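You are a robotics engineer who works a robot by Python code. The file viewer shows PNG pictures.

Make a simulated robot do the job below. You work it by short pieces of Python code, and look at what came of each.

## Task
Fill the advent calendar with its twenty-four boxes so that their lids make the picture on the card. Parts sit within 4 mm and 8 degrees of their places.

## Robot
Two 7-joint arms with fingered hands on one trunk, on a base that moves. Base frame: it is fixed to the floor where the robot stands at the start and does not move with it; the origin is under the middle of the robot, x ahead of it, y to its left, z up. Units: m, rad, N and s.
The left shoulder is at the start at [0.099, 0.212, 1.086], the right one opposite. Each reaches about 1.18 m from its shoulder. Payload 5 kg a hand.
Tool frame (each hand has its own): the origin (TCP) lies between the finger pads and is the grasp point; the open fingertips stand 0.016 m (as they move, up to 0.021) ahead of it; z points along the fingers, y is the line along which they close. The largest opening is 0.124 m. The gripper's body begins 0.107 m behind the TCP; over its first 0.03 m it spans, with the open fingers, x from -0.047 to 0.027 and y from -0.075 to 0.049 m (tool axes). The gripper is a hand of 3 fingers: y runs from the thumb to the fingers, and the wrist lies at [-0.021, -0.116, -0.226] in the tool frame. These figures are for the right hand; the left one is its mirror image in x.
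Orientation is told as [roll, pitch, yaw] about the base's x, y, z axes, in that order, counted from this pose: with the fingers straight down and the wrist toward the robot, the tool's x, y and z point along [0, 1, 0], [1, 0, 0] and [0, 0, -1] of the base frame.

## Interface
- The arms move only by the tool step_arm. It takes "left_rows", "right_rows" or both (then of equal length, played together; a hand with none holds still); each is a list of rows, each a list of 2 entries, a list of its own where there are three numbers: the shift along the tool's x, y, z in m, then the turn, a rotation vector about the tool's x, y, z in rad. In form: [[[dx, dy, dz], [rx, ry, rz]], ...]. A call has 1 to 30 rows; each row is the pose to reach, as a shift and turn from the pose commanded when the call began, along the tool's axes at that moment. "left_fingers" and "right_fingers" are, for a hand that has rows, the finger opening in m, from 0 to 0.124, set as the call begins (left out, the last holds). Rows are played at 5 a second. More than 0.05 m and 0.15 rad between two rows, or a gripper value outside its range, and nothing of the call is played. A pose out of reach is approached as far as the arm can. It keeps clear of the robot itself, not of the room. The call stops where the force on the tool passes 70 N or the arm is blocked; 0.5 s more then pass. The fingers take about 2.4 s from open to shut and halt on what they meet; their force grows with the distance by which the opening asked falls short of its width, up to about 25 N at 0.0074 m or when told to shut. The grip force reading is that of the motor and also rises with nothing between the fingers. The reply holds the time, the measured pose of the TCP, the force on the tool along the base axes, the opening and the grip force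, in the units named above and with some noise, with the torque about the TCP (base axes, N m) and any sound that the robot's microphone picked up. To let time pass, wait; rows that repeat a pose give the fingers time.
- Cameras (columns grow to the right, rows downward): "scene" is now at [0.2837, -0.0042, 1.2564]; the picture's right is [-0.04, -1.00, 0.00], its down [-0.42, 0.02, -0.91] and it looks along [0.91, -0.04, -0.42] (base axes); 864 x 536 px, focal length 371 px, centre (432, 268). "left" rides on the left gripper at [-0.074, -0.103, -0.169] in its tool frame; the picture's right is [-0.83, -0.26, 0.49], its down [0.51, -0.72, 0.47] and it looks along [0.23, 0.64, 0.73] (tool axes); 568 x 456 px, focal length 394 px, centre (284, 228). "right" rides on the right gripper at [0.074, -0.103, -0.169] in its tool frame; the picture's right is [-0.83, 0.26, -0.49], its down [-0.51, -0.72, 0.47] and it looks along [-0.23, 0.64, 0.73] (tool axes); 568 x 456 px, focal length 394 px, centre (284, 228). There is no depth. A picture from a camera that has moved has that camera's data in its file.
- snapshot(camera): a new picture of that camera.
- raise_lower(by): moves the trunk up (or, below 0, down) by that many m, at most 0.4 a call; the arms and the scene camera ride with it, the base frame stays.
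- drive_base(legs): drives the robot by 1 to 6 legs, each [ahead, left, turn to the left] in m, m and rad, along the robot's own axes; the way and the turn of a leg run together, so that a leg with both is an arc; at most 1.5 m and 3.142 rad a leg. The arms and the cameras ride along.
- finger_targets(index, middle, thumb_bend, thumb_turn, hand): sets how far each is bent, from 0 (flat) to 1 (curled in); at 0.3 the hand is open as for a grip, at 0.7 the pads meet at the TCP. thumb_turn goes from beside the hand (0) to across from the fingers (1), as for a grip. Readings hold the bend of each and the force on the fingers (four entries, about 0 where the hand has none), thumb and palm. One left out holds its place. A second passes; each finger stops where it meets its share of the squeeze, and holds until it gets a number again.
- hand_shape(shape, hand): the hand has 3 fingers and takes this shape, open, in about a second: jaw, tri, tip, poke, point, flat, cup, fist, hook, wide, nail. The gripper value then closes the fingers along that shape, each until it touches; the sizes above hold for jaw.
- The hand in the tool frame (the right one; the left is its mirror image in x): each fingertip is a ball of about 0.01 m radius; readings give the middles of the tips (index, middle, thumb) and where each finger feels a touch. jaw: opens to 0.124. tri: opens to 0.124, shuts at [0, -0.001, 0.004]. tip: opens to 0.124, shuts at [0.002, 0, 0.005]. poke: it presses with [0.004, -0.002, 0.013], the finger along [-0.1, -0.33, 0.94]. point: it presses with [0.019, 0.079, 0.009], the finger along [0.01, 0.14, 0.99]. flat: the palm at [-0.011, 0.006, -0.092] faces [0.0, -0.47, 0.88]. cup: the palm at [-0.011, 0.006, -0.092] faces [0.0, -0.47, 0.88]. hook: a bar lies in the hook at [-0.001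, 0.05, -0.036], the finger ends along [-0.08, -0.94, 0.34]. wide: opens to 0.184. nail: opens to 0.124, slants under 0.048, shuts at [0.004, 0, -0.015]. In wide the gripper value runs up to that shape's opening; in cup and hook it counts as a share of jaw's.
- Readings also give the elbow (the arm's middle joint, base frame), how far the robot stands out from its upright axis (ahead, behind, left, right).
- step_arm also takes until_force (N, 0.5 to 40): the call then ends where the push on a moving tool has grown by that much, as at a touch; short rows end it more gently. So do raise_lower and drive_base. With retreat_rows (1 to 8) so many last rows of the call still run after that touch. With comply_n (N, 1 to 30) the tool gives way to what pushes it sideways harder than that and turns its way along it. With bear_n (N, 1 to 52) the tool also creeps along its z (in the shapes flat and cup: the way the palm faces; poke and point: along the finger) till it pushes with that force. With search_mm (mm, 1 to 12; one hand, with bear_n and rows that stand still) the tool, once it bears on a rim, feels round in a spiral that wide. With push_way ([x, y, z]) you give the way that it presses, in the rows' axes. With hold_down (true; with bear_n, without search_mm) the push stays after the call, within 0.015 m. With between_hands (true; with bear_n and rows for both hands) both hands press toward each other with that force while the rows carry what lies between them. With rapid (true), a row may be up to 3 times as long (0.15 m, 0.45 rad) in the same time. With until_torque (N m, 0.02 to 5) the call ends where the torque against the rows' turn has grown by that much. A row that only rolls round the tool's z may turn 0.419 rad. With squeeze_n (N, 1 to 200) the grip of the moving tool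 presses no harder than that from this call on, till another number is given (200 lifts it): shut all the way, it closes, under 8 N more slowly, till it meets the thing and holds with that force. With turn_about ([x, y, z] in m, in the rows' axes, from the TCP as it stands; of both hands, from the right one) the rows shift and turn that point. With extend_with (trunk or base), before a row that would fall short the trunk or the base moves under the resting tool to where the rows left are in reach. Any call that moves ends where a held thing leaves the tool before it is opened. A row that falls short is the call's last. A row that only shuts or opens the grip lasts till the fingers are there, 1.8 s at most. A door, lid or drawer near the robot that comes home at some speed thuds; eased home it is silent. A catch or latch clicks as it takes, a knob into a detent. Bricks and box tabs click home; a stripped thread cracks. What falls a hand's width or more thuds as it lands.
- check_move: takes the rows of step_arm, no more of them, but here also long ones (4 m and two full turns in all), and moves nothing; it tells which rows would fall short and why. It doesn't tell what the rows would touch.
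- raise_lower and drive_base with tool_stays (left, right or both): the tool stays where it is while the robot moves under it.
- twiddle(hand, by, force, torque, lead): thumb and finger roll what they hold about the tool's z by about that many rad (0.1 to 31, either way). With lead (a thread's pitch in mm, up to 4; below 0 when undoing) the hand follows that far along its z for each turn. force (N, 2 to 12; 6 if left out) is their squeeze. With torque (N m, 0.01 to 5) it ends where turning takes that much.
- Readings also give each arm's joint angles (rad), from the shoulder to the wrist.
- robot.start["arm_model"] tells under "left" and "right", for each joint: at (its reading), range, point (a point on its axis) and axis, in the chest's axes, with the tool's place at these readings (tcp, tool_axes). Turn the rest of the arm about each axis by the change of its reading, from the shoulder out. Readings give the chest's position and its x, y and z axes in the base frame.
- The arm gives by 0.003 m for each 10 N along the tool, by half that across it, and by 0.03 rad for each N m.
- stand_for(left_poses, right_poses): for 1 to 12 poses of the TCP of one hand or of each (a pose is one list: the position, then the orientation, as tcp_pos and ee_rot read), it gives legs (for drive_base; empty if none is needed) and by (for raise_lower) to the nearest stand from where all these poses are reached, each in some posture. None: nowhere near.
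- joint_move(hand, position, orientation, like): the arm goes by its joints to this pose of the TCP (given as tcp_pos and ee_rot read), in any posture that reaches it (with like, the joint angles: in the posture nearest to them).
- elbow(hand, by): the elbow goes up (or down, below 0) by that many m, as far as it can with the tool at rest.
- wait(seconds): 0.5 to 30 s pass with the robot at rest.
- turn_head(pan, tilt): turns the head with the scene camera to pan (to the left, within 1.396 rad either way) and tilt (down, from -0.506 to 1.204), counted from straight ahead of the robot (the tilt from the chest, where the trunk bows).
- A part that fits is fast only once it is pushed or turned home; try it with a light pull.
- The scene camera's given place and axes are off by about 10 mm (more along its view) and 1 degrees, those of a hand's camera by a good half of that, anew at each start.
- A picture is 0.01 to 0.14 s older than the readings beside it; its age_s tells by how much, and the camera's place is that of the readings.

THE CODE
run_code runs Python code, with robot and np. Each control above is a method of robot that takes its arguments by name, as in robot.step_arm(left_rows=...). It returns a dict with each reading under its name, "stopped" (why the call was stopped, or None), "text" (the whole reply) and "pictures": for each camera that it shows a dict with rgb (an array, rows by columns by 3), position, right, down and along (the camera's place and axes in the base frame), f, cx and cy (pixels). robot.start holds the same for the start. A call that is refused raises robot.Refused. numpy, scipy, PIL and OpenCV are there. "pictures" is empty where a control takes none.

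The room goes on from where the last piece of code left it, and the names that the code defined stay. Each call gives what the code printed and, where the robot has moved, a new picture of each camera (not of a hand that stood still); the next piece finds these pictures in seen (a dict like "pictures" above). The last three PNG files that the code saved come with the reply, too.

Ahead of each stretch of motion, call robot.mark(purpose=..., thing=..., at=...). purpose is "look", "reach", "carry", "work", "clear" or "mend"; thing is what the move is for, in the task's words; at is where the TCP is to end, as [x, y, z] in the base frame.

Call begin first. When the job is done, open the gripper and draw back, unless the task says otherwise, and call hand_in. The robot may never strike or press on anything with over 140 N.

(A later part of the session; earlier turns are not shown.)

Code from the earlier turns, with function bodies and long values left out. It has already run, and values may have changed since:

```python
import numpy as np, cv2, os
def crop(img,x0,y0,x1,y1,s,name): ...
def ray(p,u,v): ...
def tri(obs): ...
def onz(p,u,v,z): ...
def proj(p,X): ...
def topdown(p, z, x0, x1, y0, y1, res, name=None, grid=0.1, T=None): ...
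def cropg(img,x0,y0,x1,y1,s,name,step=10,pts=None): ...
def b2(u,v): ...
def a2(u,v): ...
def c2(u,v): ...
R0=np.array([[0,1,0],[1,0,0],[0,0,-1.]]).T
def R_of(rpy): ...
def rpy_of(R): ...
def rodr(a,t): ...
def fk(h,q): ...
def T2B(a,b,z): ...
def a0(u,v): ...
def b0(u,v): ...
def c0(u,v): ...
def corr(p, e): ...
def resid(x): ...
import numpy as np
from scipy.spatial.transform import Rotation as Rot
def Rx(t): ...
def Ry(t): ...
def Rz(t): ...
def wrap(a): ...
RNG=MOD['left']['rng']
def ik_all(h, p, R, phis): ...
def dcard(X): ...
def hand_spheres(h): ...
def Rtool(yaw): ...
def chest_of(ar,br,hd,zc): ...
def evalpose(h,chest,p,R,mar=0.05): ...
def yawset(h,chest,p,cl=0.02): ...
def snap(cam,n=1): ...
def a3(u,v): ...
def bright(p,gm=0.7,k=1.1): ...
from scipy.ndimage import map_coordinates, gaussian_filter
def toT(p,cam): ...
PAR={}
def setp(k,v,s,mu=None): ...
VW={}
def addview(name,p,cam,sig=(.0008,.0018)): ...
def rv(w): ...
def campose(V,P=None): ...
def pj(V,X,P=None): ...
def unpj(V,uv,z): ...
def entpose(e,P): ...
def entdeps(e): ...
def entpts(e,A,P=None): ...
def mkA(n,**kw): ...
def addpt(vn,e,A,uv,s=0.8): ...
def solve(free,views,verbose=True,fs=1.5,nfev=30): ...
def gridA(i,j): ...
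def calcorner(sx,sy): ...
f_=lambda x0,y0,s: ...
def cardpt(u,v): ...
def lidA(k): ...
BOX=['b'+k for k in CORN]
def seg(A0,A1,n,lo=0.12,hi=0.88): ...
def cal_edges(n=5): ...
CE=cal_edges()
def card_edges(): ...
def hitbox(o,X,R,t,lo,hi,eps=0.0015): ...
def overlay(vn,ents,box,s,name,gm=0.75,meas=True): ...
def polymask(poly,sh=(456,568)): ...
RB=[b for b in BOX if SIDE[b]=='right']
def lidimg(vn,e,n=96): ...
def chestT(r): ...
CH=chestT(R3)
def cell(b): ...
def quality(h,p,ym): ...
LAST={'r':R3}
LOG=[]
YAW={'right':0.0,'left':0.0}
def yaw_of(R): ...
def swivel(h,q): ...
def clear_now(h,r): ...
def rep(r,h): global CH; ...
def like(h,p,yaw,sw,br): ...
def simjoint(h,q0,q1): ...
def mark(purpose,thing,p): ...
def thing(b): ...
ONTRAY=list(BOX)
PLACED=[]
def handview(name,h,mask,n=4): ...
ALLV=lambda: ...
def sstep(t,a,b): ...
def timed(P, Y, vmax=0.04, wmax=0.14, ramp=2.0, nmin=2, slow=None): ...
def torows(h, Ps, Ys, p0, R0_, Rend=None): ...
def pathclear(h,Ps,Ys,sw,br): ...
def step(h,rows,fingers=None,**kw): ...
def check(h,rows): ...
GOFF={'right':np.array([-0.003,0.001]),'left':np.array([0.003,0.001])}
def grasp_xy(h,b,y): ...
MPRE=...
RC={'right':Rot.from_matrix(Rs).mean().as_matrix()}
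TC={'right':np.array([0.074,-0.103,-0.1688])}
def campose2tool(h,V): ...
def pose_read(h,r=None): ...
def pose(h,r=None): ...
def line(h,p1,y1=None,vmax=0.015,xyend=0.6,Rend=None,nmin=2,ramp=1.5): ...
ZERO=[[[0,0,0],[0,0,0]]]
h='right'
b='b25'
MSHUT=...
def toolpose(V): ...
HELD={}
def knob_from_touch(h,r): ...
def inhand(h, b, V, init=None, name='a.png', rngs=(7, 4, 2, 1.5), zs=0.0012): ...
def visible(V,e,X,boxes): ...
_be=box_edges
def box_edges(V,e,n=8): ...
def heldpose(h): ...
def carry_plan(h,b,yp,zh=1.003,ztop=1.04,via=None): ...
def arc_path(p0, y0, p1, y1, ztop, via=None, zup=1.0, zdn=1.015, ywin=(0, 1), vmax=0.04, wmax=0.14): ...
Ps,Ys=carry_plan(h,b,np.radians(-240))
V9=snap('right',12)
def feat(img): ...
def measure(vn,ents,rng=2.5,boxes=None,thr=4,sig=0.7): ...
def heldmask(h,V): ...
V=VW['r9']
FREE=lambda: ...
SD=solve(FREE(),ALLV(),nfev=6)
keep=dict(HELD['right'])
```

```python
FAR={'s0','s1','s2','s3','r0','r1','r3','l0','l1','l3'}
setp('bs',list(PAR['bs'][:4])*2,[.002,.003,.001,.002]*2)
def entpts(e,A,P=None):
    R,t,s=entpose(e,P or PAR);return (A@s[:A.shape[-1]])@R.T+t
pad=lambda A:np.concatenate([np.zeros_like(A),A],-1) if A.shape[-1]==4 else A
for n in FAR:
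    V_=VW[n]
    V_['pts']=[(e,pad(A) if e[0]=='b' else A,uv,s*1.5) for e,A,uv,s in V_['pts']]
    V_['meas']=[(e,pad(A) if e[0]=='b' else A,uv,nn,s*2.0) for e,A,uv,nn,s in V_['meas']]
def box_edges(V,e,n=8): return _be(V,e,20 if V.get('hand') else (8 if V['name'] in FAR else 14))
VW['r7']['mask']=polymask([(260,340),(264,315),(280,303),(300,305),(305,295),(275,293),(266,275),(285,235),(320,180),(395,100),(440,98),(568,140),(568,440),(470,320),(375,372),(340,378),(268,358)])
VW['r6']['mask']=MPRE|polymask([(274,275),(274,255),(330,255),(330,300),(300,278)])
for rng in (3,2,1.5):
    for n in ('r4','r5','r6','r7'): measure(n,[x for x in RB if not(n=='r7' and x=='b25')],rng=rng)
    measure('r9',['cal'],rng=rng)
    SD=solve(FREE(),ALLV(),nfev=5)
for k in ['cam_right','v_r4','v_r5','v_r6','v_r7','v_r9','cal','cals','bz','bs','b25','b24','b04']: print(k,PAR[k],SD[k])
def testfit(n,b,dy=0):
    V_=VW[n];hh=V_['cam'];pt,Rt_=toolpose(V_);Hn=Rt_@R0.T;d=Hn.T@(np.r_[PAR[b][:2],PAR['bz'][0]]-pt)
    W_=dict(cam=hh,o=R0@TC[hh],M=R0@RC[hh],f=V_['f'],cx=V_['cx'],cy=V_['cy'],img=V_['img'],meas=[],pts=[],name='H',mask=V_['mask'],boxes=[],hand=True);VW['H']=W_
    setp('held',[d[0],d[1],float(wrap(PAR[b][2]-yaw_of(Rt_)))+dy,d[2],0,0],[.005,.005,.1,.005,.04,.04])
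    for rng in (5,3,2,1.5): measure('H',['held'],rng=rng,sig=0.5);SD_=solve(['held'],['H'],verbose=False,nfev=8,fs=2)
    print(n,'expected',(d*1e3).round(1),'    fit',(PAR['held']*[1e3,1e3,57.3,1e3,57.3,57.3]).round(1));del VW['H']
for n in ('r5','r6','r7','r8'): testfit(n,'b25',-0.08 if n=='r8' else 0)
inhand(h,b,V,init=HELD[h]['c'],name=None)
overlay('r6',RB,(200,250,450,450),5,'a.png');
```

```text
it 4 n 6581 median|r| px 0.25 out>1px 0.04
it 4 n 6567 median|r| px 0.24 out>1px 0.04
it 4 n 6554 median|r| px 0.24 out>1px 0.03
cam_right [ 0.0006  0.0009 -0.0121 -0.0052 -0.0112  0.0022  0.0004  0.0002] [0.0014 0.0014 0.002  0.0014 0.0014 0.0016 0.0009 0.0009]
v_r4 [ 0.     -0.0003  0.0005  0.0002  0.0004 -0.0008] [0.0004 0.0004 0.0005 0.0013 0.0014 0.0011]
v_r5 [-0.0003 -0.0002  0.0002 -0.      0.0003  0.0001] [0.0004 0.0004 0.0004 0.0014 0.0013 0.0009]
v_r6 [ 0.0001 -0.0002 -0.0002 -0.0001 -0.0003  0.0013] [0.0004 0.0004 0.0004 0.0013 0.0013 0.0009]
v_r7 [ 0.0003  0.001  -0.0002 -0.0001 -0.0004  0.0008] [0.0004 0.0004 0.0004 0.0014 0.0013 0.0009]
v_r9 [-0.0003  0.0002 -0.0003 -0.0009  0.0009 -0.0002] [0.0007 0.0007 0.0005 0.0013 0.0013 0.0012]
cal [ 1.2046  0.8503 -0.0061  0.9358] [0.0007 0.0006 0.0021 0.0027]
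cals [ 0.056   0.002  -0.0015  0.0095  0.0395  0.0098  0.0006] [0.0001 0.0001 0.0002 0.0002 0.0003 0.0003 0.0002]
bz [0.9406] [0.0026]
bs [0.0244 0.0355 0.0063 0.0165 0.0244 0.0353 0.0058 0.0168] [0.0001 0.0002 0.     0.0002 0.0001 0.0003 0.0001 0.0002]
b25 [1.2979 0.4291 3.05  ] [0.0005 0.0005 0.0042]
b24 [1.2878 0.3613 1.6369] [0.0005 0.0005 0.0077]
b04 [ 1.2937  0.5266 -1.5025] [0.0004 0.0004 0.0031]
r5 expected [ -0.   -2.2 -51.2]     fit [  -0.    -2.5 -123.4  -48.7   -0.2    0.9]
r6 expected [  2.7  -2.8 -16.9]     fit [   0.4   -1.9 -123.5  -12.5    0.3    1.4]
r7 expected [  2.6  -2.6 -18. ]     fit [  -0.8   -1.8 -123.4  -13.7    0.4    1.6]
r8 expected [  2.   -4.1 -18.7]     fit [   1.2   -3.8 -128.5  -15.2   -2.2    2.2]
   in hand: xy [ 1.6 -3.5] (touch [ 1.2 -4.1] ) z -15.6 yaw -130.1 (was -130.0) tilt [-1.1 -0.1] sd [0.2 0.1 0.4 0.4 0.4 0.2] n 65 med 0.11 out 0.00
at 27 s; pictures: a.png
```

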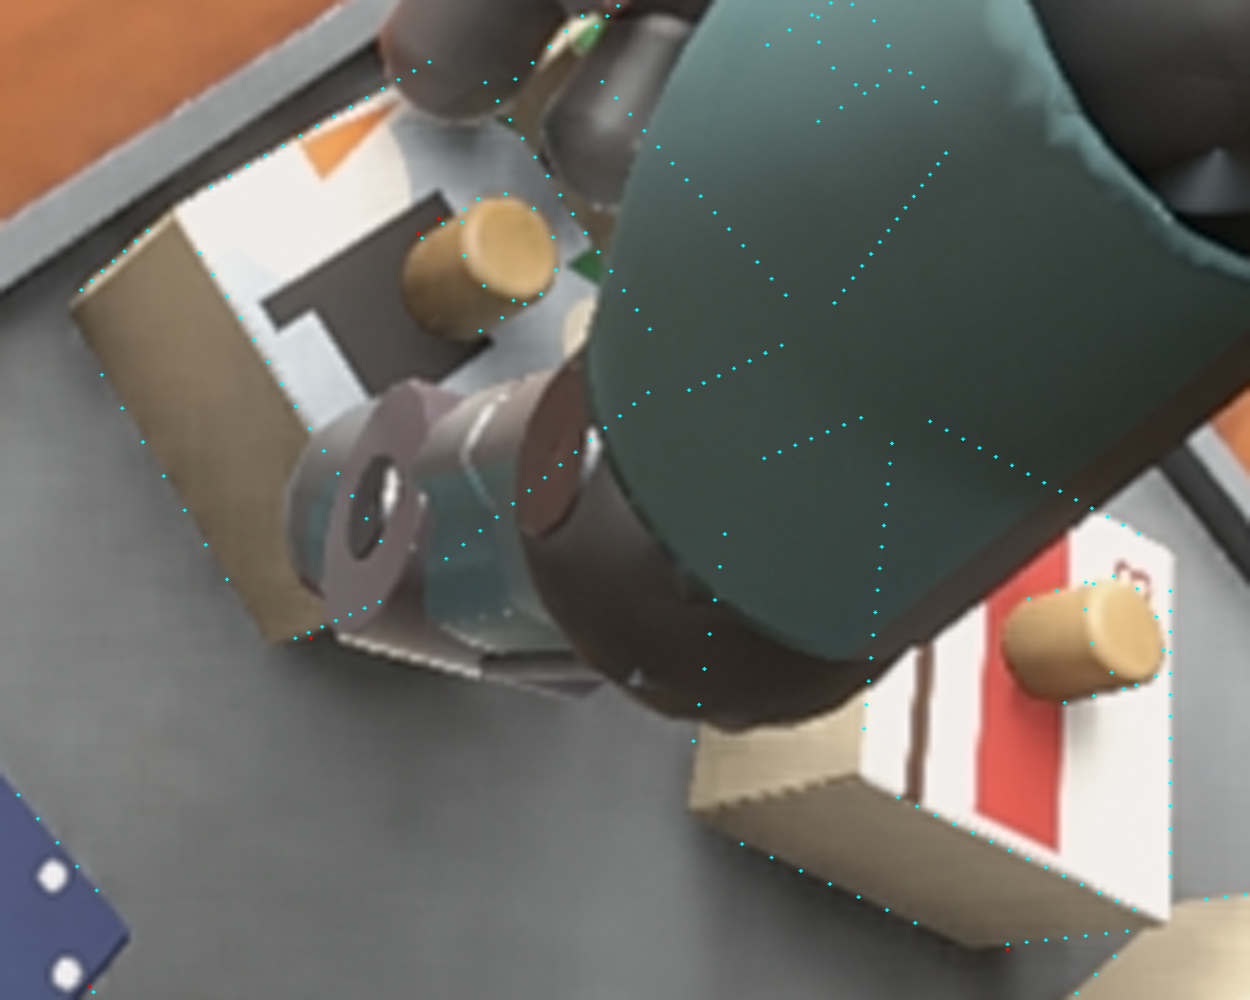

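```python
def inhand(h,b,V,init=None,name='a.png',rngs=(7,4,2,1.5),zs=0.0003,dz=0.001):
    W_=dict(cam=h,o=R0@TC[h],M=R0@RC[h],f=V['f'],cx=V['cx'],cy=V['cy'],img=V['img'],meas=[],pts=[],name='H',mask=V['mask'],boxes=[],hand=True);VW['H']=W_;setp('v_H',[0]*6,1e-6)
    kn=knob_from_touch(h,LAST['r']);kn=GOFF[h] if kn is None else kn
    if init is None:
        pt,Rt_=toolpose(V);init=[kn[1],kn[0],float(wrap(PAR[b][2]-yaw_of(Rt_))),PAR['bz'][0]-pt[2]+dz,0,0];z0=init[3]
    else: z0=HELD[h]['z0']
    setp('held',init,[.001,.001,.15,zs,.03,.03],[kn[1],kn[0],init[2],z0,0,0])
    for rng in rngs:
        measure('H',['held'],rng=rng,sig=1.0);SD=solve(['held'],['H'],verbose=False,nfev=8,fs=1 if rng<3 else 3)
    e,A,uv,n,s=W_['meas'][0];rr=((pj(W_,entpts(e,A))-uv)*n).sum(1);c=PAR['held'].copy()
    HELD[h]=dict(b=b,c=c,z0=z0);Rb,tb=heldpose(h);bot=R0@(tb-Rb[:,2]*PAR['bs'][1])
    print('   in hand: xy',(c[:2]*1e3).round(1),'bottom',(bot[:2]*1e3).round(1),'(touch',(kn[::-1]*1e3).round(1),') z %.1f yaw %.1f (was %.1f) tilt'%(c[3]*1e3,np.degrees(c[2]),np.degrees(init[2])),np.degrees(c[4:]).round(1),'n',len(rr),'med %.2f out %.2f'%(np.median(np.abs(rr)),np.mean(np.abs(rr)>1)))
    x0=190 if h=='right' else 178
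    im=overlay('H',['held'],(x0,235,x0+200,400),4,name);del VW['H'];return im
for z0 in (-0.0156,-0.0187,-0.0172):
    HELD[h]['z0']=z0;inhand(h,b,V,init=HELD[h]['c'],name=None)
def place_target(h,b,V,level=0.7,bias=np.zeros(2)):
    # wanted tool pose with the box seated, in the coordinates that pose(h) reads
    Rb,tb=heldpose(h);c=HELD[h]['c'];Rl=R0.T@Rz(c[2])@Ry(c[4]*level)@Rx(c[5]*level)
    Rw=Rz(PAR['cal'][2])@Rl.T;low=tb-Rb[:,2]*PAR['bs'][1]*0.75
    pw=np.r_[cell(b),0]-Rw@low;pw[:2]+=bias;pw[2]=ZLID-(Rw@tb)[2]
    n=PAR['v_'+V['name']]
    return pw-n[:3],rv(n[3:]).T@Rw
ZLID=PAR['bz'][0]
pw,Rw=place_target(h,b,V);p0,R0_=pose(h);print(pw,p0,np.degrees(yaw_of(Rw)),np.degrees(Rw[:2,2]))
```

```text
in hand: xy [ 1.5 -3.5] bottom [ 1.1 -4. ] (touch [ 1.2 -4.1] ) z -15.6 yaw -130.1 (was -130.1) tilt [-1.  -0.1] n 65 med 0.13 out 0.00
   in hand: xy [ 2.7 -4.5] bottom [ 2.3 -4.3] (touch [ 1.2 -4.1] ) z -18.4 yaw -129.4 (was -130.1) tilt [-0.3 -0.7] n 66 med 0.26 out 0.08
   in hand: xy [ 2.1 -4. ] bottom [ 1.7 -4.2] (touch [ 1.2 -4.1] ) z -17.0 yaw -129.8 (was -129.4) tilt [-0.7 -0.4] n 66 med 0.18 out 0.00
[1.1743 0.7061 0.9579] [1.1708 0.7073 1.0035] 129.45256049142577 [-0.4128  0.3526]
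at 27 s; pictures: none, as the robot has not moved
```

```python
c3=f_(120,170,3);top=unpj(V,c3(329,173),PAR['cal'][3]);print([(z,(pj(V,np.r_[top[:2],z])-c3(297,217)).round(1).tolist()) for z in (0.902,0.904,0.906,0.908,0.91)])
def insert_rows(h,pw,Rw,extra=0.002):
    p0,R0_=pose(h);y0=yaw_of(R0_);y1=y0+float(wrap(yaw_of(Rw)-y0));D=p0[2]-pw[2]+extra
    tail=np.array([0.0035,0.0025,0.0015,0.001,0.001]);head=np.array([0.002,0.003,0.004]);m=D-tail.sum()-head.sum();k=int(np.ceil(m/0.005))
    dz=np.cumsum(np.r_[head,np.full(k,m/k),tail]);u=np.r_[0.45,0.85,np.ones(len(dz)-2)]
    w=Rot.from_matrix(R0_.T@Rw).as_rotvec()
    return [[(R0_.T@np.r_[(pw[:2]-p0[:2])*ui,-d]).round(5).tolist(),(w*ui).round(5).tolist()] for ui,d in zip(u,dz)]
mark('carry',thing(b),pw)
r=step(h,insert_rows(h,pw,Rw),until_force=3);print(pw,r['right_finger forces'],r['text'][:200])
V=handview('r10','right',MSHUT,8)
cropg(V['img'].astype(np.uint8),190,235,390,400,6,'a.png')
```

```text
[(0.902, [-4.8, 4.3]), (0.904, [-3.9, 3.3]), (0.906, [-3.1, 2.2]), (0.908, [-2.2, 1.2]), (0.91, [-1.3, 0.1])]
t30.4 right stop: stopped in row 12 (right hand): the force on the tool changed by as much as was asked; the commanded pose now lies on the row's line, as far along as the tool got p [1.1733 0.7063 0.9625] yaw -230.6 tilt [0.04 0.12] F [-0.2, 0.4, 0.7] w 0.0016 g 10.2
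   q [1.73, 0.693, -1.957, 1.367, -0.815, 1.278, 1.314] swivel 107 clear hand 157 arm 137 chest z 1.373 {'right_touch': [[0.0016, 0.0037, 0.004], [-0.0106, 0.006, 0.0049], [-0.0008, -0.0039, 0.0039]], "right joints allow a turn about the tool's z of": [1.222, -4.538], 'stopped in row 12 (right hand)': "the force on the tool changed by as much as was asked; the commanded pose now lies on the row's line, as far along as the tool got"}
[1.1743 0.7061 0.9579] [5.8, 7.2, 0.0, 0.0, 9.0, 0.0] clock: 30.4
left_tcp_pos: [1.6411, 0.3031, 1.3561]
left_ee_rot: [-0.001, -0.002, -0.6]
left_ft_force: [-0.1, -1.1, 0.8]
left_torque: [-0.03, 0.01, -0.01]
left_grip_width: 0.1236
left_grasp_force: 0.1
at 30 s; pictures: scene, right, a.png
```

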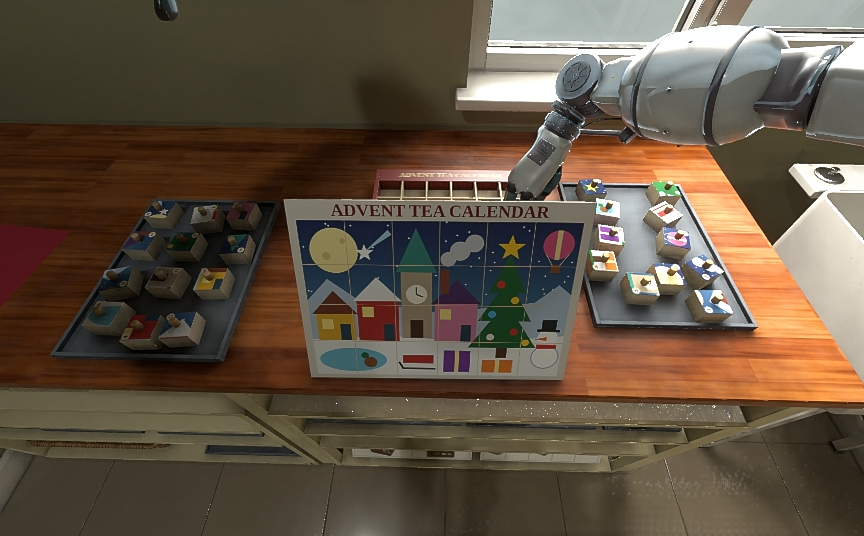

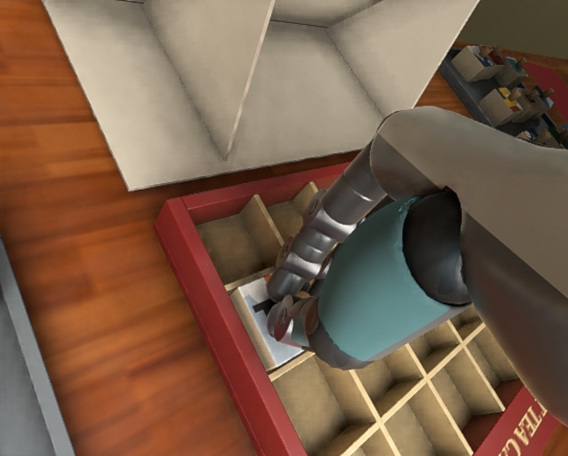

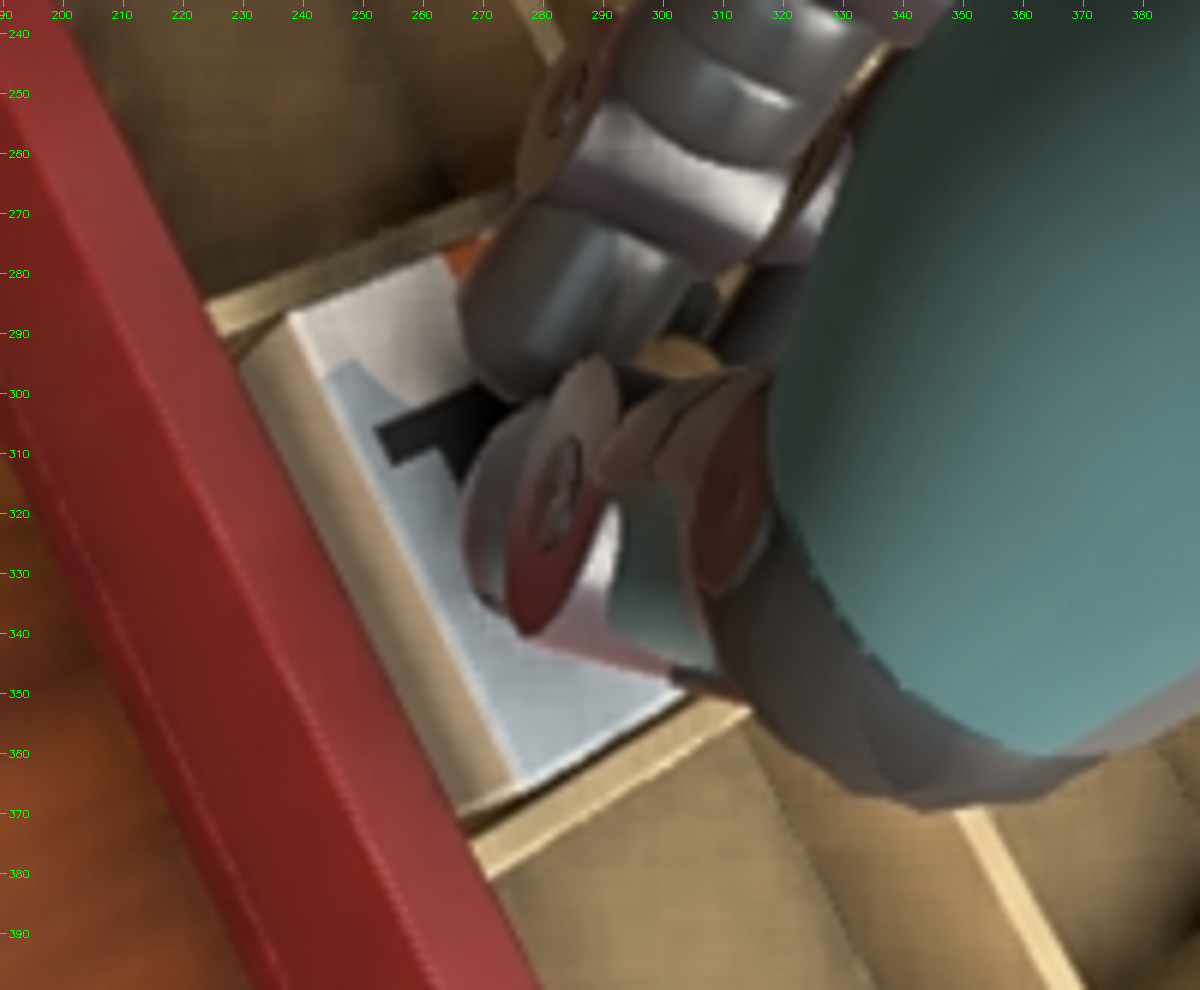

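```python
V['mask2']=polymask([(225,290),(238,282),(275,268),(310,345),(265,373)])
for rng in (4,2,1.5):
    measure('r10',['cal'],rng=rng);SD=solve(FREE(),ALLV(),nfev=4,verbose=False)
print(PAR['cal'],PAR['v_r10'],PAR['cam_right'])
pt,Rt_=toolpose(V);Rb,tb=heldpose(h);print('box vs cell',(pt+Rt_@tb)-np.r_[cell(b),0],np.degrees(np.arctan2((Rt_@Rb)[1,0],(Rt_@Rb)[0,0])-PAR['cal'][2]))
def simik(h,q0,Ps,Rs,Wt=np.ones(7),sub=3):
    Cp,CR=CH;q=np.array(q0,float);out=[]
    p_,R_,_,_=fk(h,q);pp=CR@p_+Cp;RR=CR@R_
    for p,R in zip(Ps,Rs):
        w=Rot.from_matrix(R@RR.T).as_rotvec()
        for k in range(1,sub+2):
            u=min(1,k/sub);pt=CR.T@(pp+(p-pp)*u-Cp);Rq=CR.T@rv(w*u)@RR
            pc,Rc,Pj,Aj=fk(h,q);J=np.r_[np.cross(Aj,pc-Pj).T,Aj.T];e=np.r_[pt-pc,Rot.from_matrix(Rq@Rc.T).as_rotvec()]
            JW=J/Wt;q=q+JW.T@np.linalg.solve(JW@J.T+1e-5*np.eye(6),e)
        pp,RR=p,R;out.append(q.copy())
    return np.array(out)
qs=[l['right_joint angles'] for l in LOG]
for q in qs: print(q,round(swivel('right',q)))
Q=simik('right',qs[4],Ps,[Rtool(y) for y in Ys]);print(Q[-1],[round(swivel('right',q)) for q in Q])
Q=simik('right',qs[0],[np.array([1.284,0.4513,1.1396])*(1-u)+u*np.array([1.3,0.431,0.991]) for u in np.linspace(0,1,8)],[Rtool(np.radians(-52-10*u)) for u in np.linspace(0,1,8)]);print(Q[-1],swivel('right',Q[-1]))
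```

```text
[ 1.2043  0.8503 -0.0055  0.9359] [ 0.0004  0.     -0.0002 -0.0002  0.     -0.0009] [ 0.0007  0.001  -0.0121 -0.0053 -0.0114  0.0022  0.0004  0.0002]
box vs cell [-0.0001  0.0001  0.9452] -0.17336646111619722
[2.11, 0.941, -2.112, 1.616, -2.023, 1.342, -1.478] 106
[1.895, 0.848, -2.159, 1.459, -2.08, 1.246, -1.25] 113
[1.845, 0.829, -2.164, 1.436, -2.112, 1.22, -1.215] 114
[1.847, 0.829, -2.164, 1.438, -2.114, 1.22, -1.213] 114
[1.848, 0.829, -2.162, 1.436, -2.11, 1.222, -1.216] 114
[1.791, 0.719, -1.958, 1.419, -0.798, 1.288, 1.372] 107
[1.73, 0.693, -1.957, 1.367, -0.815, 1.278, 1.314] 107
[ 1.6924  0.736  -1.7996  1.4104 -0.8999  1.3501  1.4252] [113, 112, 111, 111, 111, 111, 111, 111, 111, 110, 110, 109, 108, 107, 106, 105, 104, 103, 102, 101, 100, 100, 99, 99, 100, 100]
[ 1.8956  0.8482 -2.1537  1.46   -2.0878  1.2505 -1.2476] 112.49325271973146
at 30 s; pictures: none, as the robot has not moved
```

```python
ZLID=0.9445;ZG={'right':0.9597,'left':0.9597};OPEN=0.036
GOFF={'right':np.array([-0.0042,0.0018]),'left':np.array([0.0042,0.0018])}
def predict(h,Ps,Ys):
    Q=simik(h,LAST['r'][h+'_joint angles'],Ps,[Rtool(y) for y in Ys],sub=2);Cp,CR=CH;HS=hand_spheres(h);u=np.linspace(0,1,16)[:,None];o=[]
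    for q,p,y in zip(Q,Ps,Ys):
        pf,_,Pj,_=fk(h,q);El=CR@Pj[3]+Cp;X=HS[:,:3]@Rtool(y).T+p
        o.append([(dcard(X)-HS[:,3]).min(),(dcard(El*(1-u)+X[0]*u)-0.06).min(),np.linalg.norm(CR@pf+Cp-p),swivel(h,q)])
    o=np.array(o);jm=np.minimum(Q-RNG[:,0],RNG[:,1]-Q).min(0);jm[3]=Q[:,3].min()-0.3
    return o,Q,jm
def bestpath(h,p0,y0,p1,y1,ztop,zup,zdn,show=True):
    best=None;mid=(p0[:2]+p1[:2])/2
    for da in (0,0.05,0.10,0.16,-0.06):
        for yw in ((0,1),(0,0.7),(0.3,1)):
            if abs(y1-y0)<0.3 and yw!=(0,1): continue
            Ps,Ys=arc_path(p0,y0,p1,y1,ztop,None if da==0 else mid+[da,0],zup,zdn,yw,wmax=0.145)
            if len(Ps)>45: continue
            o,Q,jm=predict(h,Ps,Ys);ce=min(o[0,0],o[-1,0],0.06);cf=min(o[0,1],o[-1,1],0.06)
            cost=len(Ps)*0.3+abs(da)*15+400*max(0,ce-o[:,0].min())+300*max(0,cf-o[:,1].min())+20*max(0,0.08-jm.min())+2000*max(0,o[:,2].max()-0.002)+(3 if len(Ps)>30 else 0)
            if best is None or cost<best[0]: best=(cost,Ps,Ys,o,Q,jm,da,yw)
            if da==0 and yw==(0,1) and cost<=len(Ps)*0.3+0.5: break
        else: continue
        break
    _,Ps,Ys,o,Q,jm,da,yw=best
    if show: print('   plan: rows %d bow %.2f ywin %s | clear hand %.0f arm %.0f | swivel %.0f..%.0f end %.0f | margins'%(len(Ps),da,yw,o[:,0].min()*1e3,o[:,1].min()*1e3,o[:,3].min(),o[:,3].max(),o[-1,3]),jm.round(2),'err %.1f'%(o[:,2].max()*1e3))
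    return Ps,Ys,o,Q,jm
def curpose(h):
    p0,R0_=pose(h);return p0,R0_,YAW[h]+float(wrap(yaw_of(R0_)-YAW[h]))
def play(h,Ps,Ys,o,fingers=None,minclear=0.025,**kw):
    p0,R0_,_=curpose(h);rows=torows(h,Ps,Ys,p0,R0_)
    assert o[:,:2].min()>minclear,'too close to the card'
    if len(rows)<=30:
        assert check(h,rows);return step(h,rows,fingers,**kw)
    raise Exception('too many rows')
def plan_reach(h,b,ydeg):
    p0,R0_,y0=curpose(h);y1=np.radians(ydeg);p1=np.r_[grasp_xy(h,b,y1),ZG[h]]
    return bestpath(h,p0,y0,p1,y1,1.015,0.98,0.985)
def release(h):
    b=HELD[h]['b'];p0,R0_=pose(h);Rb,tb=heldpose(h);mark('clear',thing(b),p0)
    r=step(h,ZERO,OPEN);PLACED.append(b);TRAYPOSE[b]=PAR[b].copy()
    # the box gets a new entry in the model: in its cell
    setp('b_'+b[1:],[*cell(b),PAR['cal'][2],ZLID,0,0],[.003,.003,.05,.002,1e-4,1e-4]);PLACED[-1]='b_'+b[1:]
    return r
TRAYPOSE={}
Ps,Ys,o,Q,jm=plan_reach(h,'b24',-138);print(np.c_[Ps,np.degrees(Ys),Q[:,3:]].round(3))
rows=torows(h,Ps,Ys,*pose(h))
if check(h,rows):
    release(h);b='b24'
    Ps,Ys,o,Q,jm=plan_reach(h,b,-138);mark('reach',thing(b),Ps[-1]);r=play(h,Ps,Ys,o);print(Ps[-1])
```

```text
plan: rows 16 bow 0.00 ywin (0, 1) | clear hand 145 arm 141 | swivel 106..120 end 120 | margins [1.17 0.96 0.41 0.42 1.37 0.12 1.68] err 0.0
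[[   1.173    0.706    0.971 -230.64     1.371   -0.813    1.286    1.321]
 [   1.174    0.703    0.994 -229.788    1.381   -0.807    1.319    1.324]
 [   1.182    0.681    1.013 -223.989    1.336   -0.81     1.424    1.228]
 [   1.192    0.651    1.015 -215.952    1.259   -0.835    1.539    1.072]
 [   1.202    0.621    1.015 -207.878    1.183   -0.874    1.641    0.911]
 [   1.213    0.591    1.015 -199.804    1.111   -0.926    1.728    0.744]
 [   1.223    0.561    1.015 -191.729    1.045   -0.989    1.799    0.57 ]
 [   1.233    0.53     1.015 -183.655    0.985   -1.061    1.85     0.39 ]
 [   1.244    0.5      1.015 -175.581    0.933   -1.14     1.88     0.207]
 [   1.254    0.47     1.015 -167.507    0.888   -1.221    1.889    0.024]
 [   1.264    0.44     1.015 -159.432    0.852   -1.301    1.877   -0.156]
 [   1.275    0.409    1.015 -151.358    0.823   -1.378    1.846   -0.33 ]
 [   1.285    0.38     1.012 -143.398    0.797   -1.448    1.796   -0.494]
 [   1.291    0.36     0.992 -138.272    0.762   -1.489    1.737   -0.598]
 [   1.292    0.359    0.968 -138.       0.729   -1.489    1.711   -0.608]
 [   1.292    0.359    0.96  -138.       0.715   -1.489    1.702   -0.611]]
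   check: every row is in reach
t31.6 right stop: None p [1.1733 0.7064 0.9623] yaw -230.7 tilt [0.03 0.09] F [0.3, 0.4, 0.0] w 0.0354 g 0.1
   q [1.73, 0.691, -1.957, 1.367, -0.815, 1.278, 1.314] swivel 107 clear hand 157 arm 137 chest z 1.373 {'left_mean force': [-0.03, 0.34, 0.11], 'right_mean force': [0.1, 0.2, 0.38], "right joints allow a turn about the tool's z of": [1.222, -4.538]}
   plan: rows 16 bow 0.00 ywin (0, 1) | clear hand 145 arm 141 | swivel 106..120 end 120 | margins [1.17 0.96 0.41 0.41 1.37 0.12 1.68] err 0.0
   check: every row is in reach
t35.3 right stop: None p [1.2924 0.361  0.9572] yaw -138.0 tilt [-0.1   0.26] F [-0.2, -0.4, 2.4] w 0.0356 g 0.1
   q [1.705, 0.555, -2.15, 0.7, -1.491, 1.705, -0.621] swivel 120 clear hand 353 arm 197 chest z 1.373 {'right_touch': [[0.0066, 0.0292, 0.0158], None, None], "right joints allow a turn about the tool's z of": [0.349, -2.269]}
[1.2918 0.3594 0.9597]
at 35 s; pictures: scene, right
```

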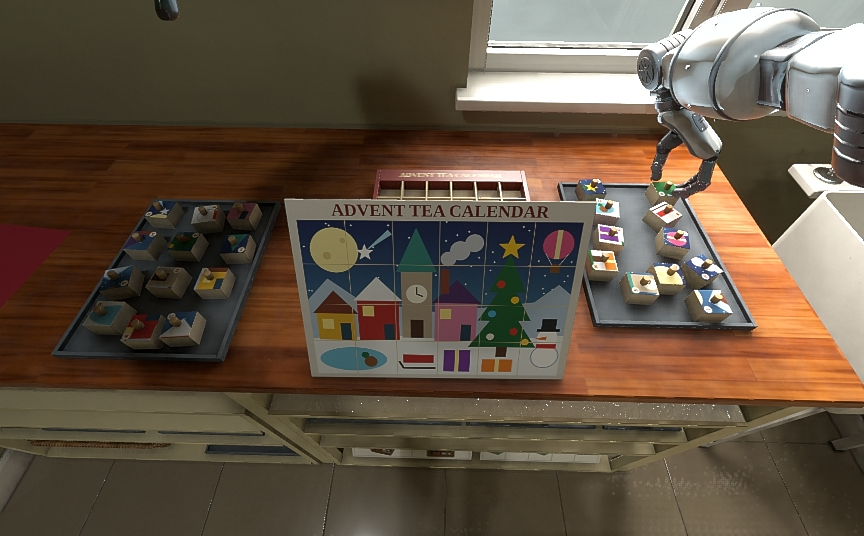

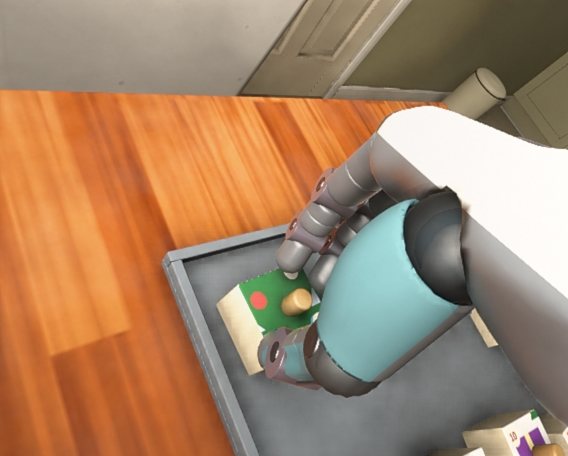

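```python
MPRE2=MPRE|polymask([(274,275),(274,255),(330,255),(330,300),(300,278)])
NV=[10]
def newview(h,mask,n=4):
    NV[0]+=1;name=h[0]+str(NV[0]);p=snap(h,n);V=addview(name,p,h,(.0007,.0015));V['mask']=mask if h=='right' else mask[:,::-1]
    V['tcp'],V['Rt']=campose2tool(h,V);V['boxes']=list(ONTRAY)+list(PLACED);return V
def seen_ents(V,cands):
    out=[]
    for e in cands:
        X=entpose(e,PAR)[1];u=pj(V,X);o,M,_,_=campose(V)
        if (X-o)@M[:,2]>0.05 and -30<u[0]<600 and -30<u[1]<490 and np.linalg.norm(X-o)<0.5: out.append(e)
    return out
def look_tray(h,b,name=None):
    V=newview(h,MPRE2);n=V['name'];ents=seen_ents(V,ONTRAY);old=PAR[b].copy()
    hasCal=np.linalg.norm(V['tcp'][:2]-PAR['cal'][:2])<0.42
    for rng in (5,3,1.5):
        measure(n,ents,rng=rng);solve(['v_'+n],[n],verbose=False,nfev=5,fs=2)
    V['old']=old;pt,Rt_=toolpose(V);e=[m for m in V['meas'] if m[0]==b][0];rr=((pj(V,entpts(b,e[1]))-e[2])*e[3]).sum(1)
    k=Rt_.T@(np.r_[PAR[b][:2],PAR['bz'][0]+0.0125]-pt);print('   view',n,'shift',(PAR['v_'+n][:3]*1e3).round(1),'knob in tool',(k[:2]*1e3).round(1),'TCP over lid %.1f'%((pt[2]-PAR['bz'][0])*1e3),'med %.2f out %.2f'%(np.median(np.abs(rr)),np.mean(np.abs(rr)>1)))
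    if name: overlay(n,ents,(190,235,390,400) if h=='right' else (178,235,378,400),4,name)
    return V,k,pt
def grasp(h,b,k,pt,extra=0.0):
    d=np.r_[k[:2]-GOFF[h],-(ZG[h]-pt[2])-extra];assert np.abs(d).max()<0.008,d
    rows=[[(d*u).round(5).tolist(),[0,0,0]] for u in (0.8,1,1,1,1)]
    mark('reach',thing(b),np.r_[grasp_xy(h,b,YAW[h]),ZG[h]]);r=step(h,rows,0.0,squeeze_n=10);print('   fingers',r[h+'_finger forces'],r[h+'_fingertips'])
    T=r.get(h+'_touch');ff=r[h+'_finger forces']
    ok=T is not None and all(t is not None and t[2]<0.009 for t in T) and min(ff[0],ff[1],ff[4])>2
    V=newview(h,MSHUT);inhand(h,b,V,name='a.png');return ok
V,k,pt=look_tray(h,b,'b.png')
print(grasp(h,b,k,pt,extra=0.0006))
```

```text
view r11 shift [1.2 0.5 1.4] knob in tool [-3.9  4.6] TCP over lid 18.0 med 0.43 out 0.13
t36.8 right stop: None p [1.2902 0.3582 0.9586] yaw -138.0 tilt [-0.19  0.31] F [0.2, 0.4, 0.4] w 0.0 g 7.9
   q [1.712, 0.565, -2.15, 0.716, -1.492, 1.703, -0.616] swivel 119 clear hand 353 arm 201 chest z 1.373 {'left_mean force': [-0.05, -0.05, -0.2], 'right_mean force': [-0.13, 0.03, 0.17], 'right_touch': [[0.0018, 0.0032, 0.0058], [-0.008, 0.004, 0.0059], [-0.0013, -0.0059, 0.0043]], "right joints allow a turn about the tool's z of": [0.349, -2.269]}
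   fingers [0.9, 1.6, 0.0, 0.0, 2.4, 0.1] [[0.0093, 0.0071, 0.0061], [-0.0167, 0.0095, 0.0055], [-0.0007, -0.0151, 0.0043]]
   in hand: xy [ 0.2 -4. ] bottom [ 0.  -3.9] (touch [-0.1 -3.3] ) z -17.3 yaw -130.7 (was -128.2) tilt [ 0.  -0.3] n 66 med 0.23 out 0.02
False
at 37 s; pictures: scene, right, b.png, a.png
```

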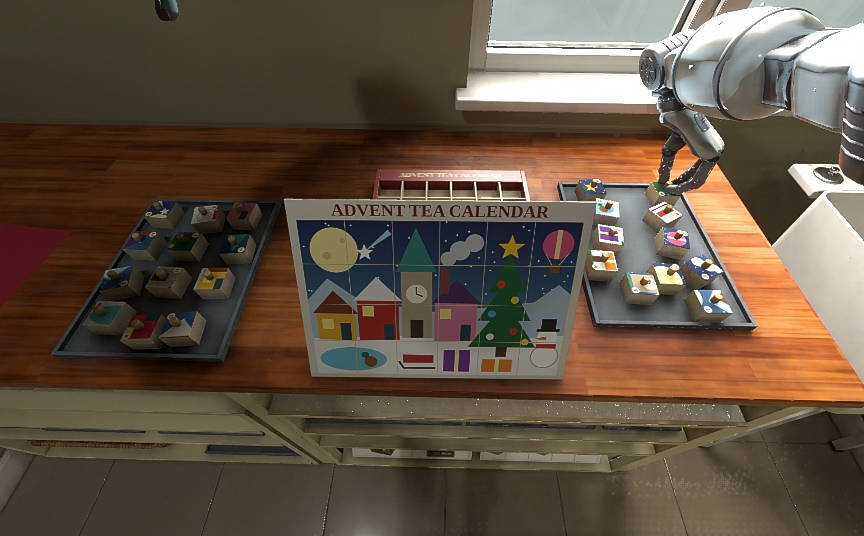

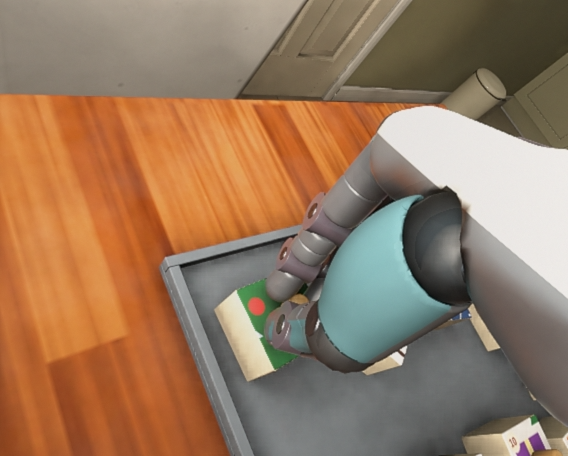

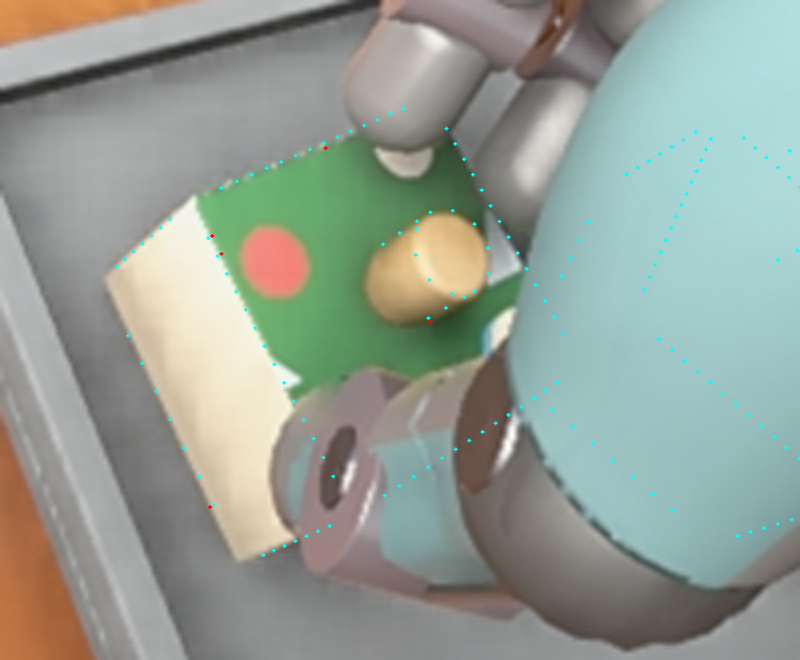

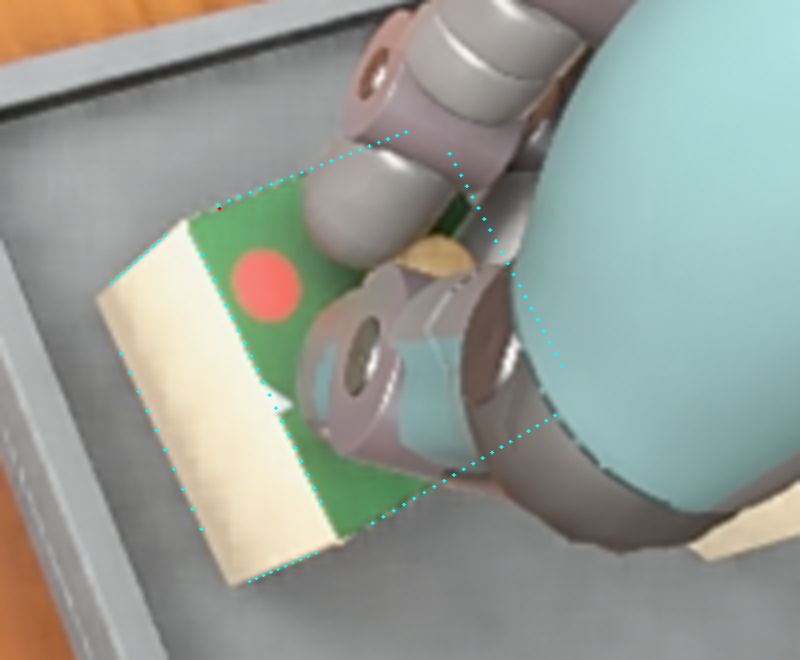

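```python
def plan_carry(h,b,ydeg):
    p0,R0_,y0=curpose(h);yp=np.radians(ydeg);y1=yp+float(wrap(PAR['cal'][2]-HELD[h]['c'][2]-yp))
    p1=np.r_[cell(b)-(Rtool(y1)@heldpose(h)[1])[:2],1.005]
    print('   place yaw %.0f'%np.degrees(y1));return bestpath(h,p0,y0,p1,y1,1.04,1.0,1.018)
def carry(h,b,ydeg):
    Ps,Ys,o,Q,jm=plan_carry(h,b,ydeg);mark('carry',thing(b),Ps[-1]);r=play(h,Ps,Ys,o);print('   target',Ps[-1],'fingers',r[h+'_finger forces'])
    if b in ONTRAY: ONTRAY.remove(b)
    return r
def hover(h,b,full=False):
    V=newview(h,MSHUT,6);n=V['name'];inhand(h,b,V,init=HELD[h]['c'],name='a.png',rngs=(5,3,2,1.5));V['mask2']=heldmask(h,V);V['bottom']=False
    ents=['cal']+seen_ents(V,PLACED);old=PAR['cal'].copy()
    for rng in (5,3,2,1.5):
        measure(n,['cal'],rng=rng);solve(['v_'+n],[n],verbose=False,nfev=5,fs=2 if rng>2 else 1)
    if full:
        SD=solve(FREE(),ALLV(),nfev=3,verbose=False);measure(n,['cal'],rng=1.5);SD=solve(FREE(),ALLV(),nfev=3,verbose=False);print('   cal',PAR['cal'],'cam',PAR['cam_'+h][:6],'bz',PAR['bz'])
        inhand(h,b,V,init=HELD[h]['c'],name='a.png',rngs=(2,1.5))
    e=[m for m in V['meas'] if m[0]=='cal'][0];rr=((pj(V,entpts('cal',e[1]))-e[2])*e[3]).sum(1)
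    pw,Rw=place_target(h,b,V);p0,R0_=pose(h)
    print('   view',n,'shift',(PAR['v_'+n][:3]*1e3).round(1),np.degrees(PAR['v_'+n][3:]).round(2),'n',len(rr),'med %.2f out %.2f'%(np.median(np.abs(rr)),np.mean(np.abs(rr)>1)),'| move',((pw-p0)*1e3).round(1),'turn',np.degrees(Rot.from_matrix(Rw@R0_.T).as_rotvec()).round(1))
    overlay(n,['cal'],(100,150,500,456) if h=='right' else (68,150,468,456),3,'b.png')
    return V,pw,Rw,float(np.median(np.abs(rr))),len(rr)
carry(h,b,-230)
V,pw,Rw,med,nn=hover(h,b,True)
```

```text
place yaw -230
   plan: rows 16 bow 0.00 ywin (0, 1) | clear hand 131 arm 133 | swivel 106..119 end 106 | margins [1.14 0.97 0.41 0.43 1.36 0.09 1.59] err 0.0
   check: every row is in reach
t40.5 right stop: None p [1.1742 0.7643 1.0065] yaw -229.3 tilt [-0.32 -0.29] F [-0.7, 0.6, -0.5] w 0.0017 g 7.1
   q [1.782, 0.628, -1.941, 1.4, -0.798, 1.286, 1.401] swivel 107 clear hand 139 arm 135 chest z 1.372 {'right_touch': [[0.0011, 0.0031, 0.0038], [-0.0102, 0.0046, 0.0049], [-0.0025, -0.0051, 0.0037]], "right joints allow a turn about the tool's z of": [1.222, -4.712]}
   target [1.1729 0.7637 1.005 ] fingers [2.8, 5.0, 0.0, 0.0, 5.8, 0.0]
   in hand: xy [ 0.9 -5.3] bottom [-1.3 -6.2] (touch [ 0.9 -4.8] ) z -17.3 yaw -135.2 (was -130.7) tilt [-3.5 -1.5] n 65 med 0.26 out 0.11
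   cal [ 1.2044  0.8505 -0.0062  0.9358] cam [ 0.0005  0.0011 -0.0123 -0.0057 -0.0107  0.0028] bz [0.9403]
   in hand: xy [ 0.5 -5.4] bottom [-1.6 -6.2] (touch [ 0.9 -4.8] ) z -17.2 yaw -134.9 (was -135.2) tilt [-3.3 -1.4] n 64 med 0.26 out 0.11
   view r13 shift [ 0.  -0.3 -0.6] [-0.02 -0.02 -0.03] n 198 med 0.14 out 0.01 | move [ -1.6  -1.6 -44.2] turn [1.4 2.  3.8]
at 40 s; pictures: scene, right, a.png, b.png
```

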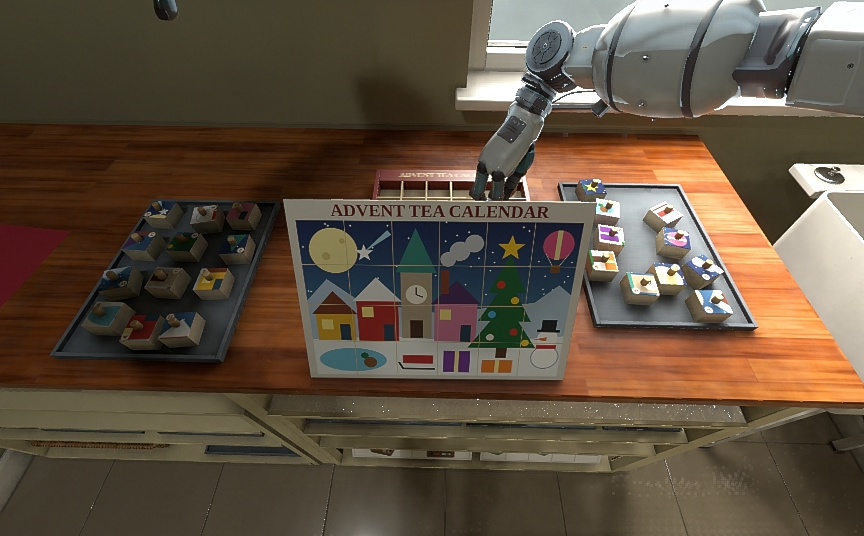

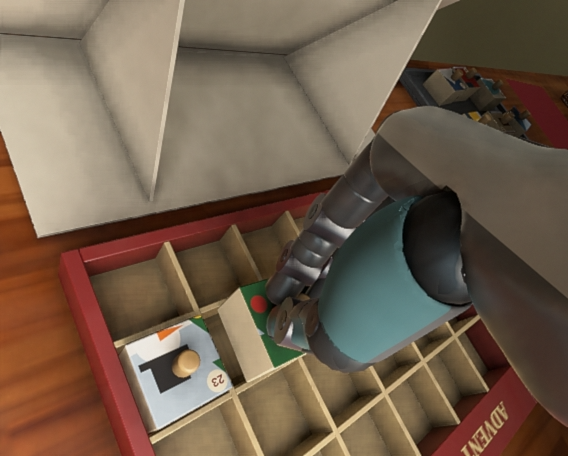

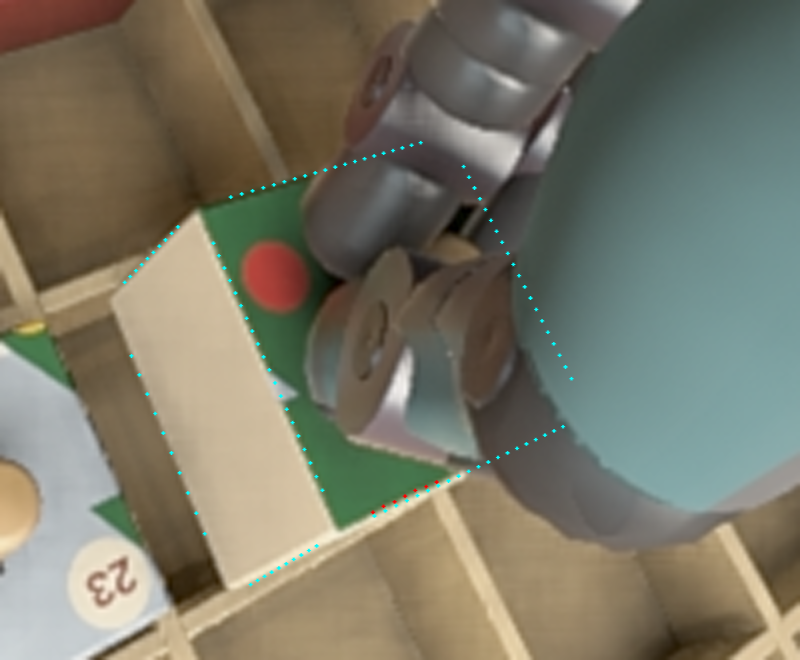

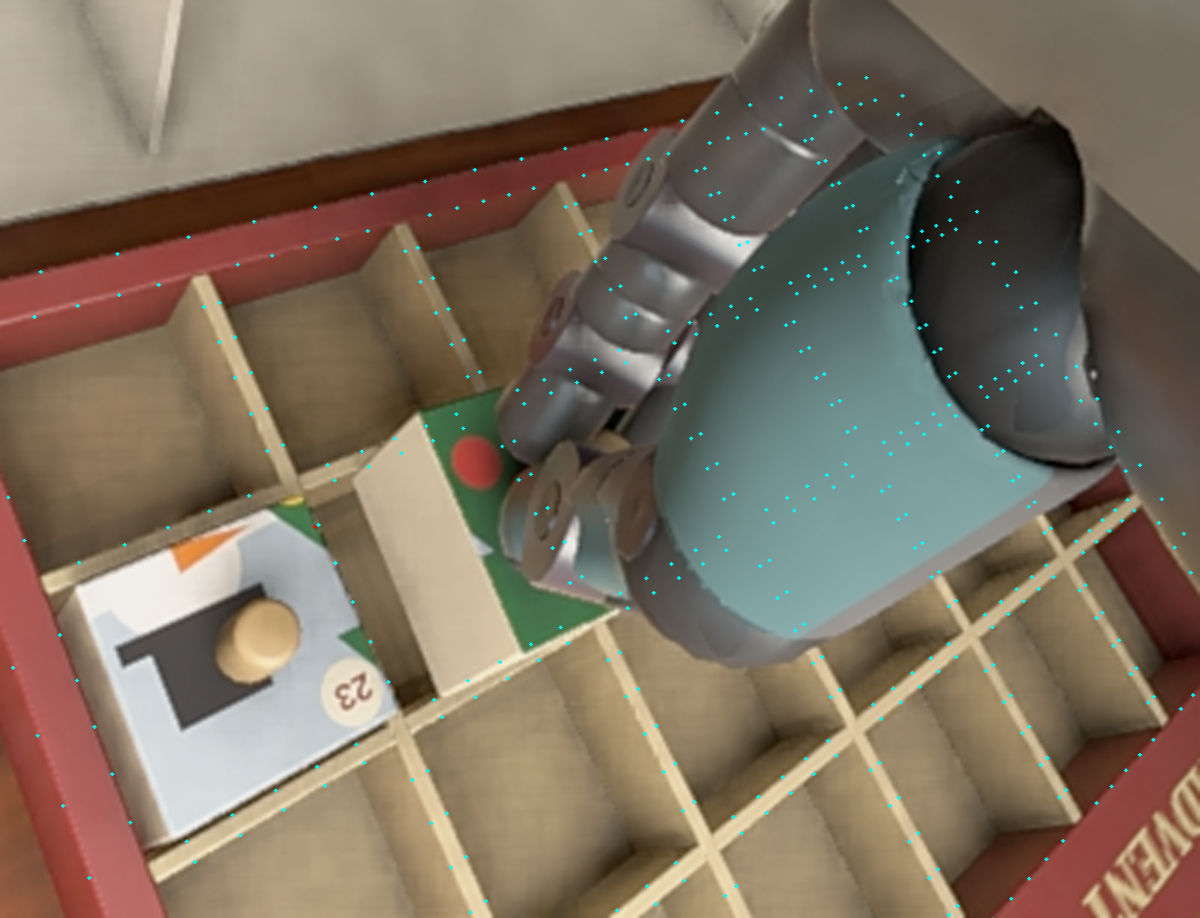

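```python
cropg(snap('right',12)['rgb'],205,270,315,395,9,'a.png')
for z0 in (-0.0173,):
  for c0 in ([0.001,-0.005,-2.33,z0,0,0],[0.002,-0.005,-2.35,z0,-0.03,-0.02],[0.002,-0.004,-2.31,z0,-0.04,0.0]):
    inhand(h,b,V,init=np.array(c0),name='b.png',rngs=(3,2,1.5))
```

```text
in hand: xy [ 0.6 -5.3] bottom [ 0.6 -3.9] (touch [ 0.9 -4.8] ) z -17.2 yaw -132.3 (was -133.5) tilt [ 1.7 -1.5] n 59 med 0.23 out 0.20
   in hand: xy [ 1.  -4.8] bottom [-0.  -4.6] (touch [ 0.9 -4.8] ) z -17.1 yaw -134.1 (was -134.6) tilt [-0.9 -1.6] n 55 med 0.14 out 0.11
   in hand: xy [ 1.  -4.8] bottom [-0.  -4.5] (touch [ 0.9 -4.8] ) z -17.1 yaw -134.0 (was -132.4) tilt [-0.8 -1.6] n 54 med 0.13 out 0.09
at 40 s; pictures: a.png, b.png
```

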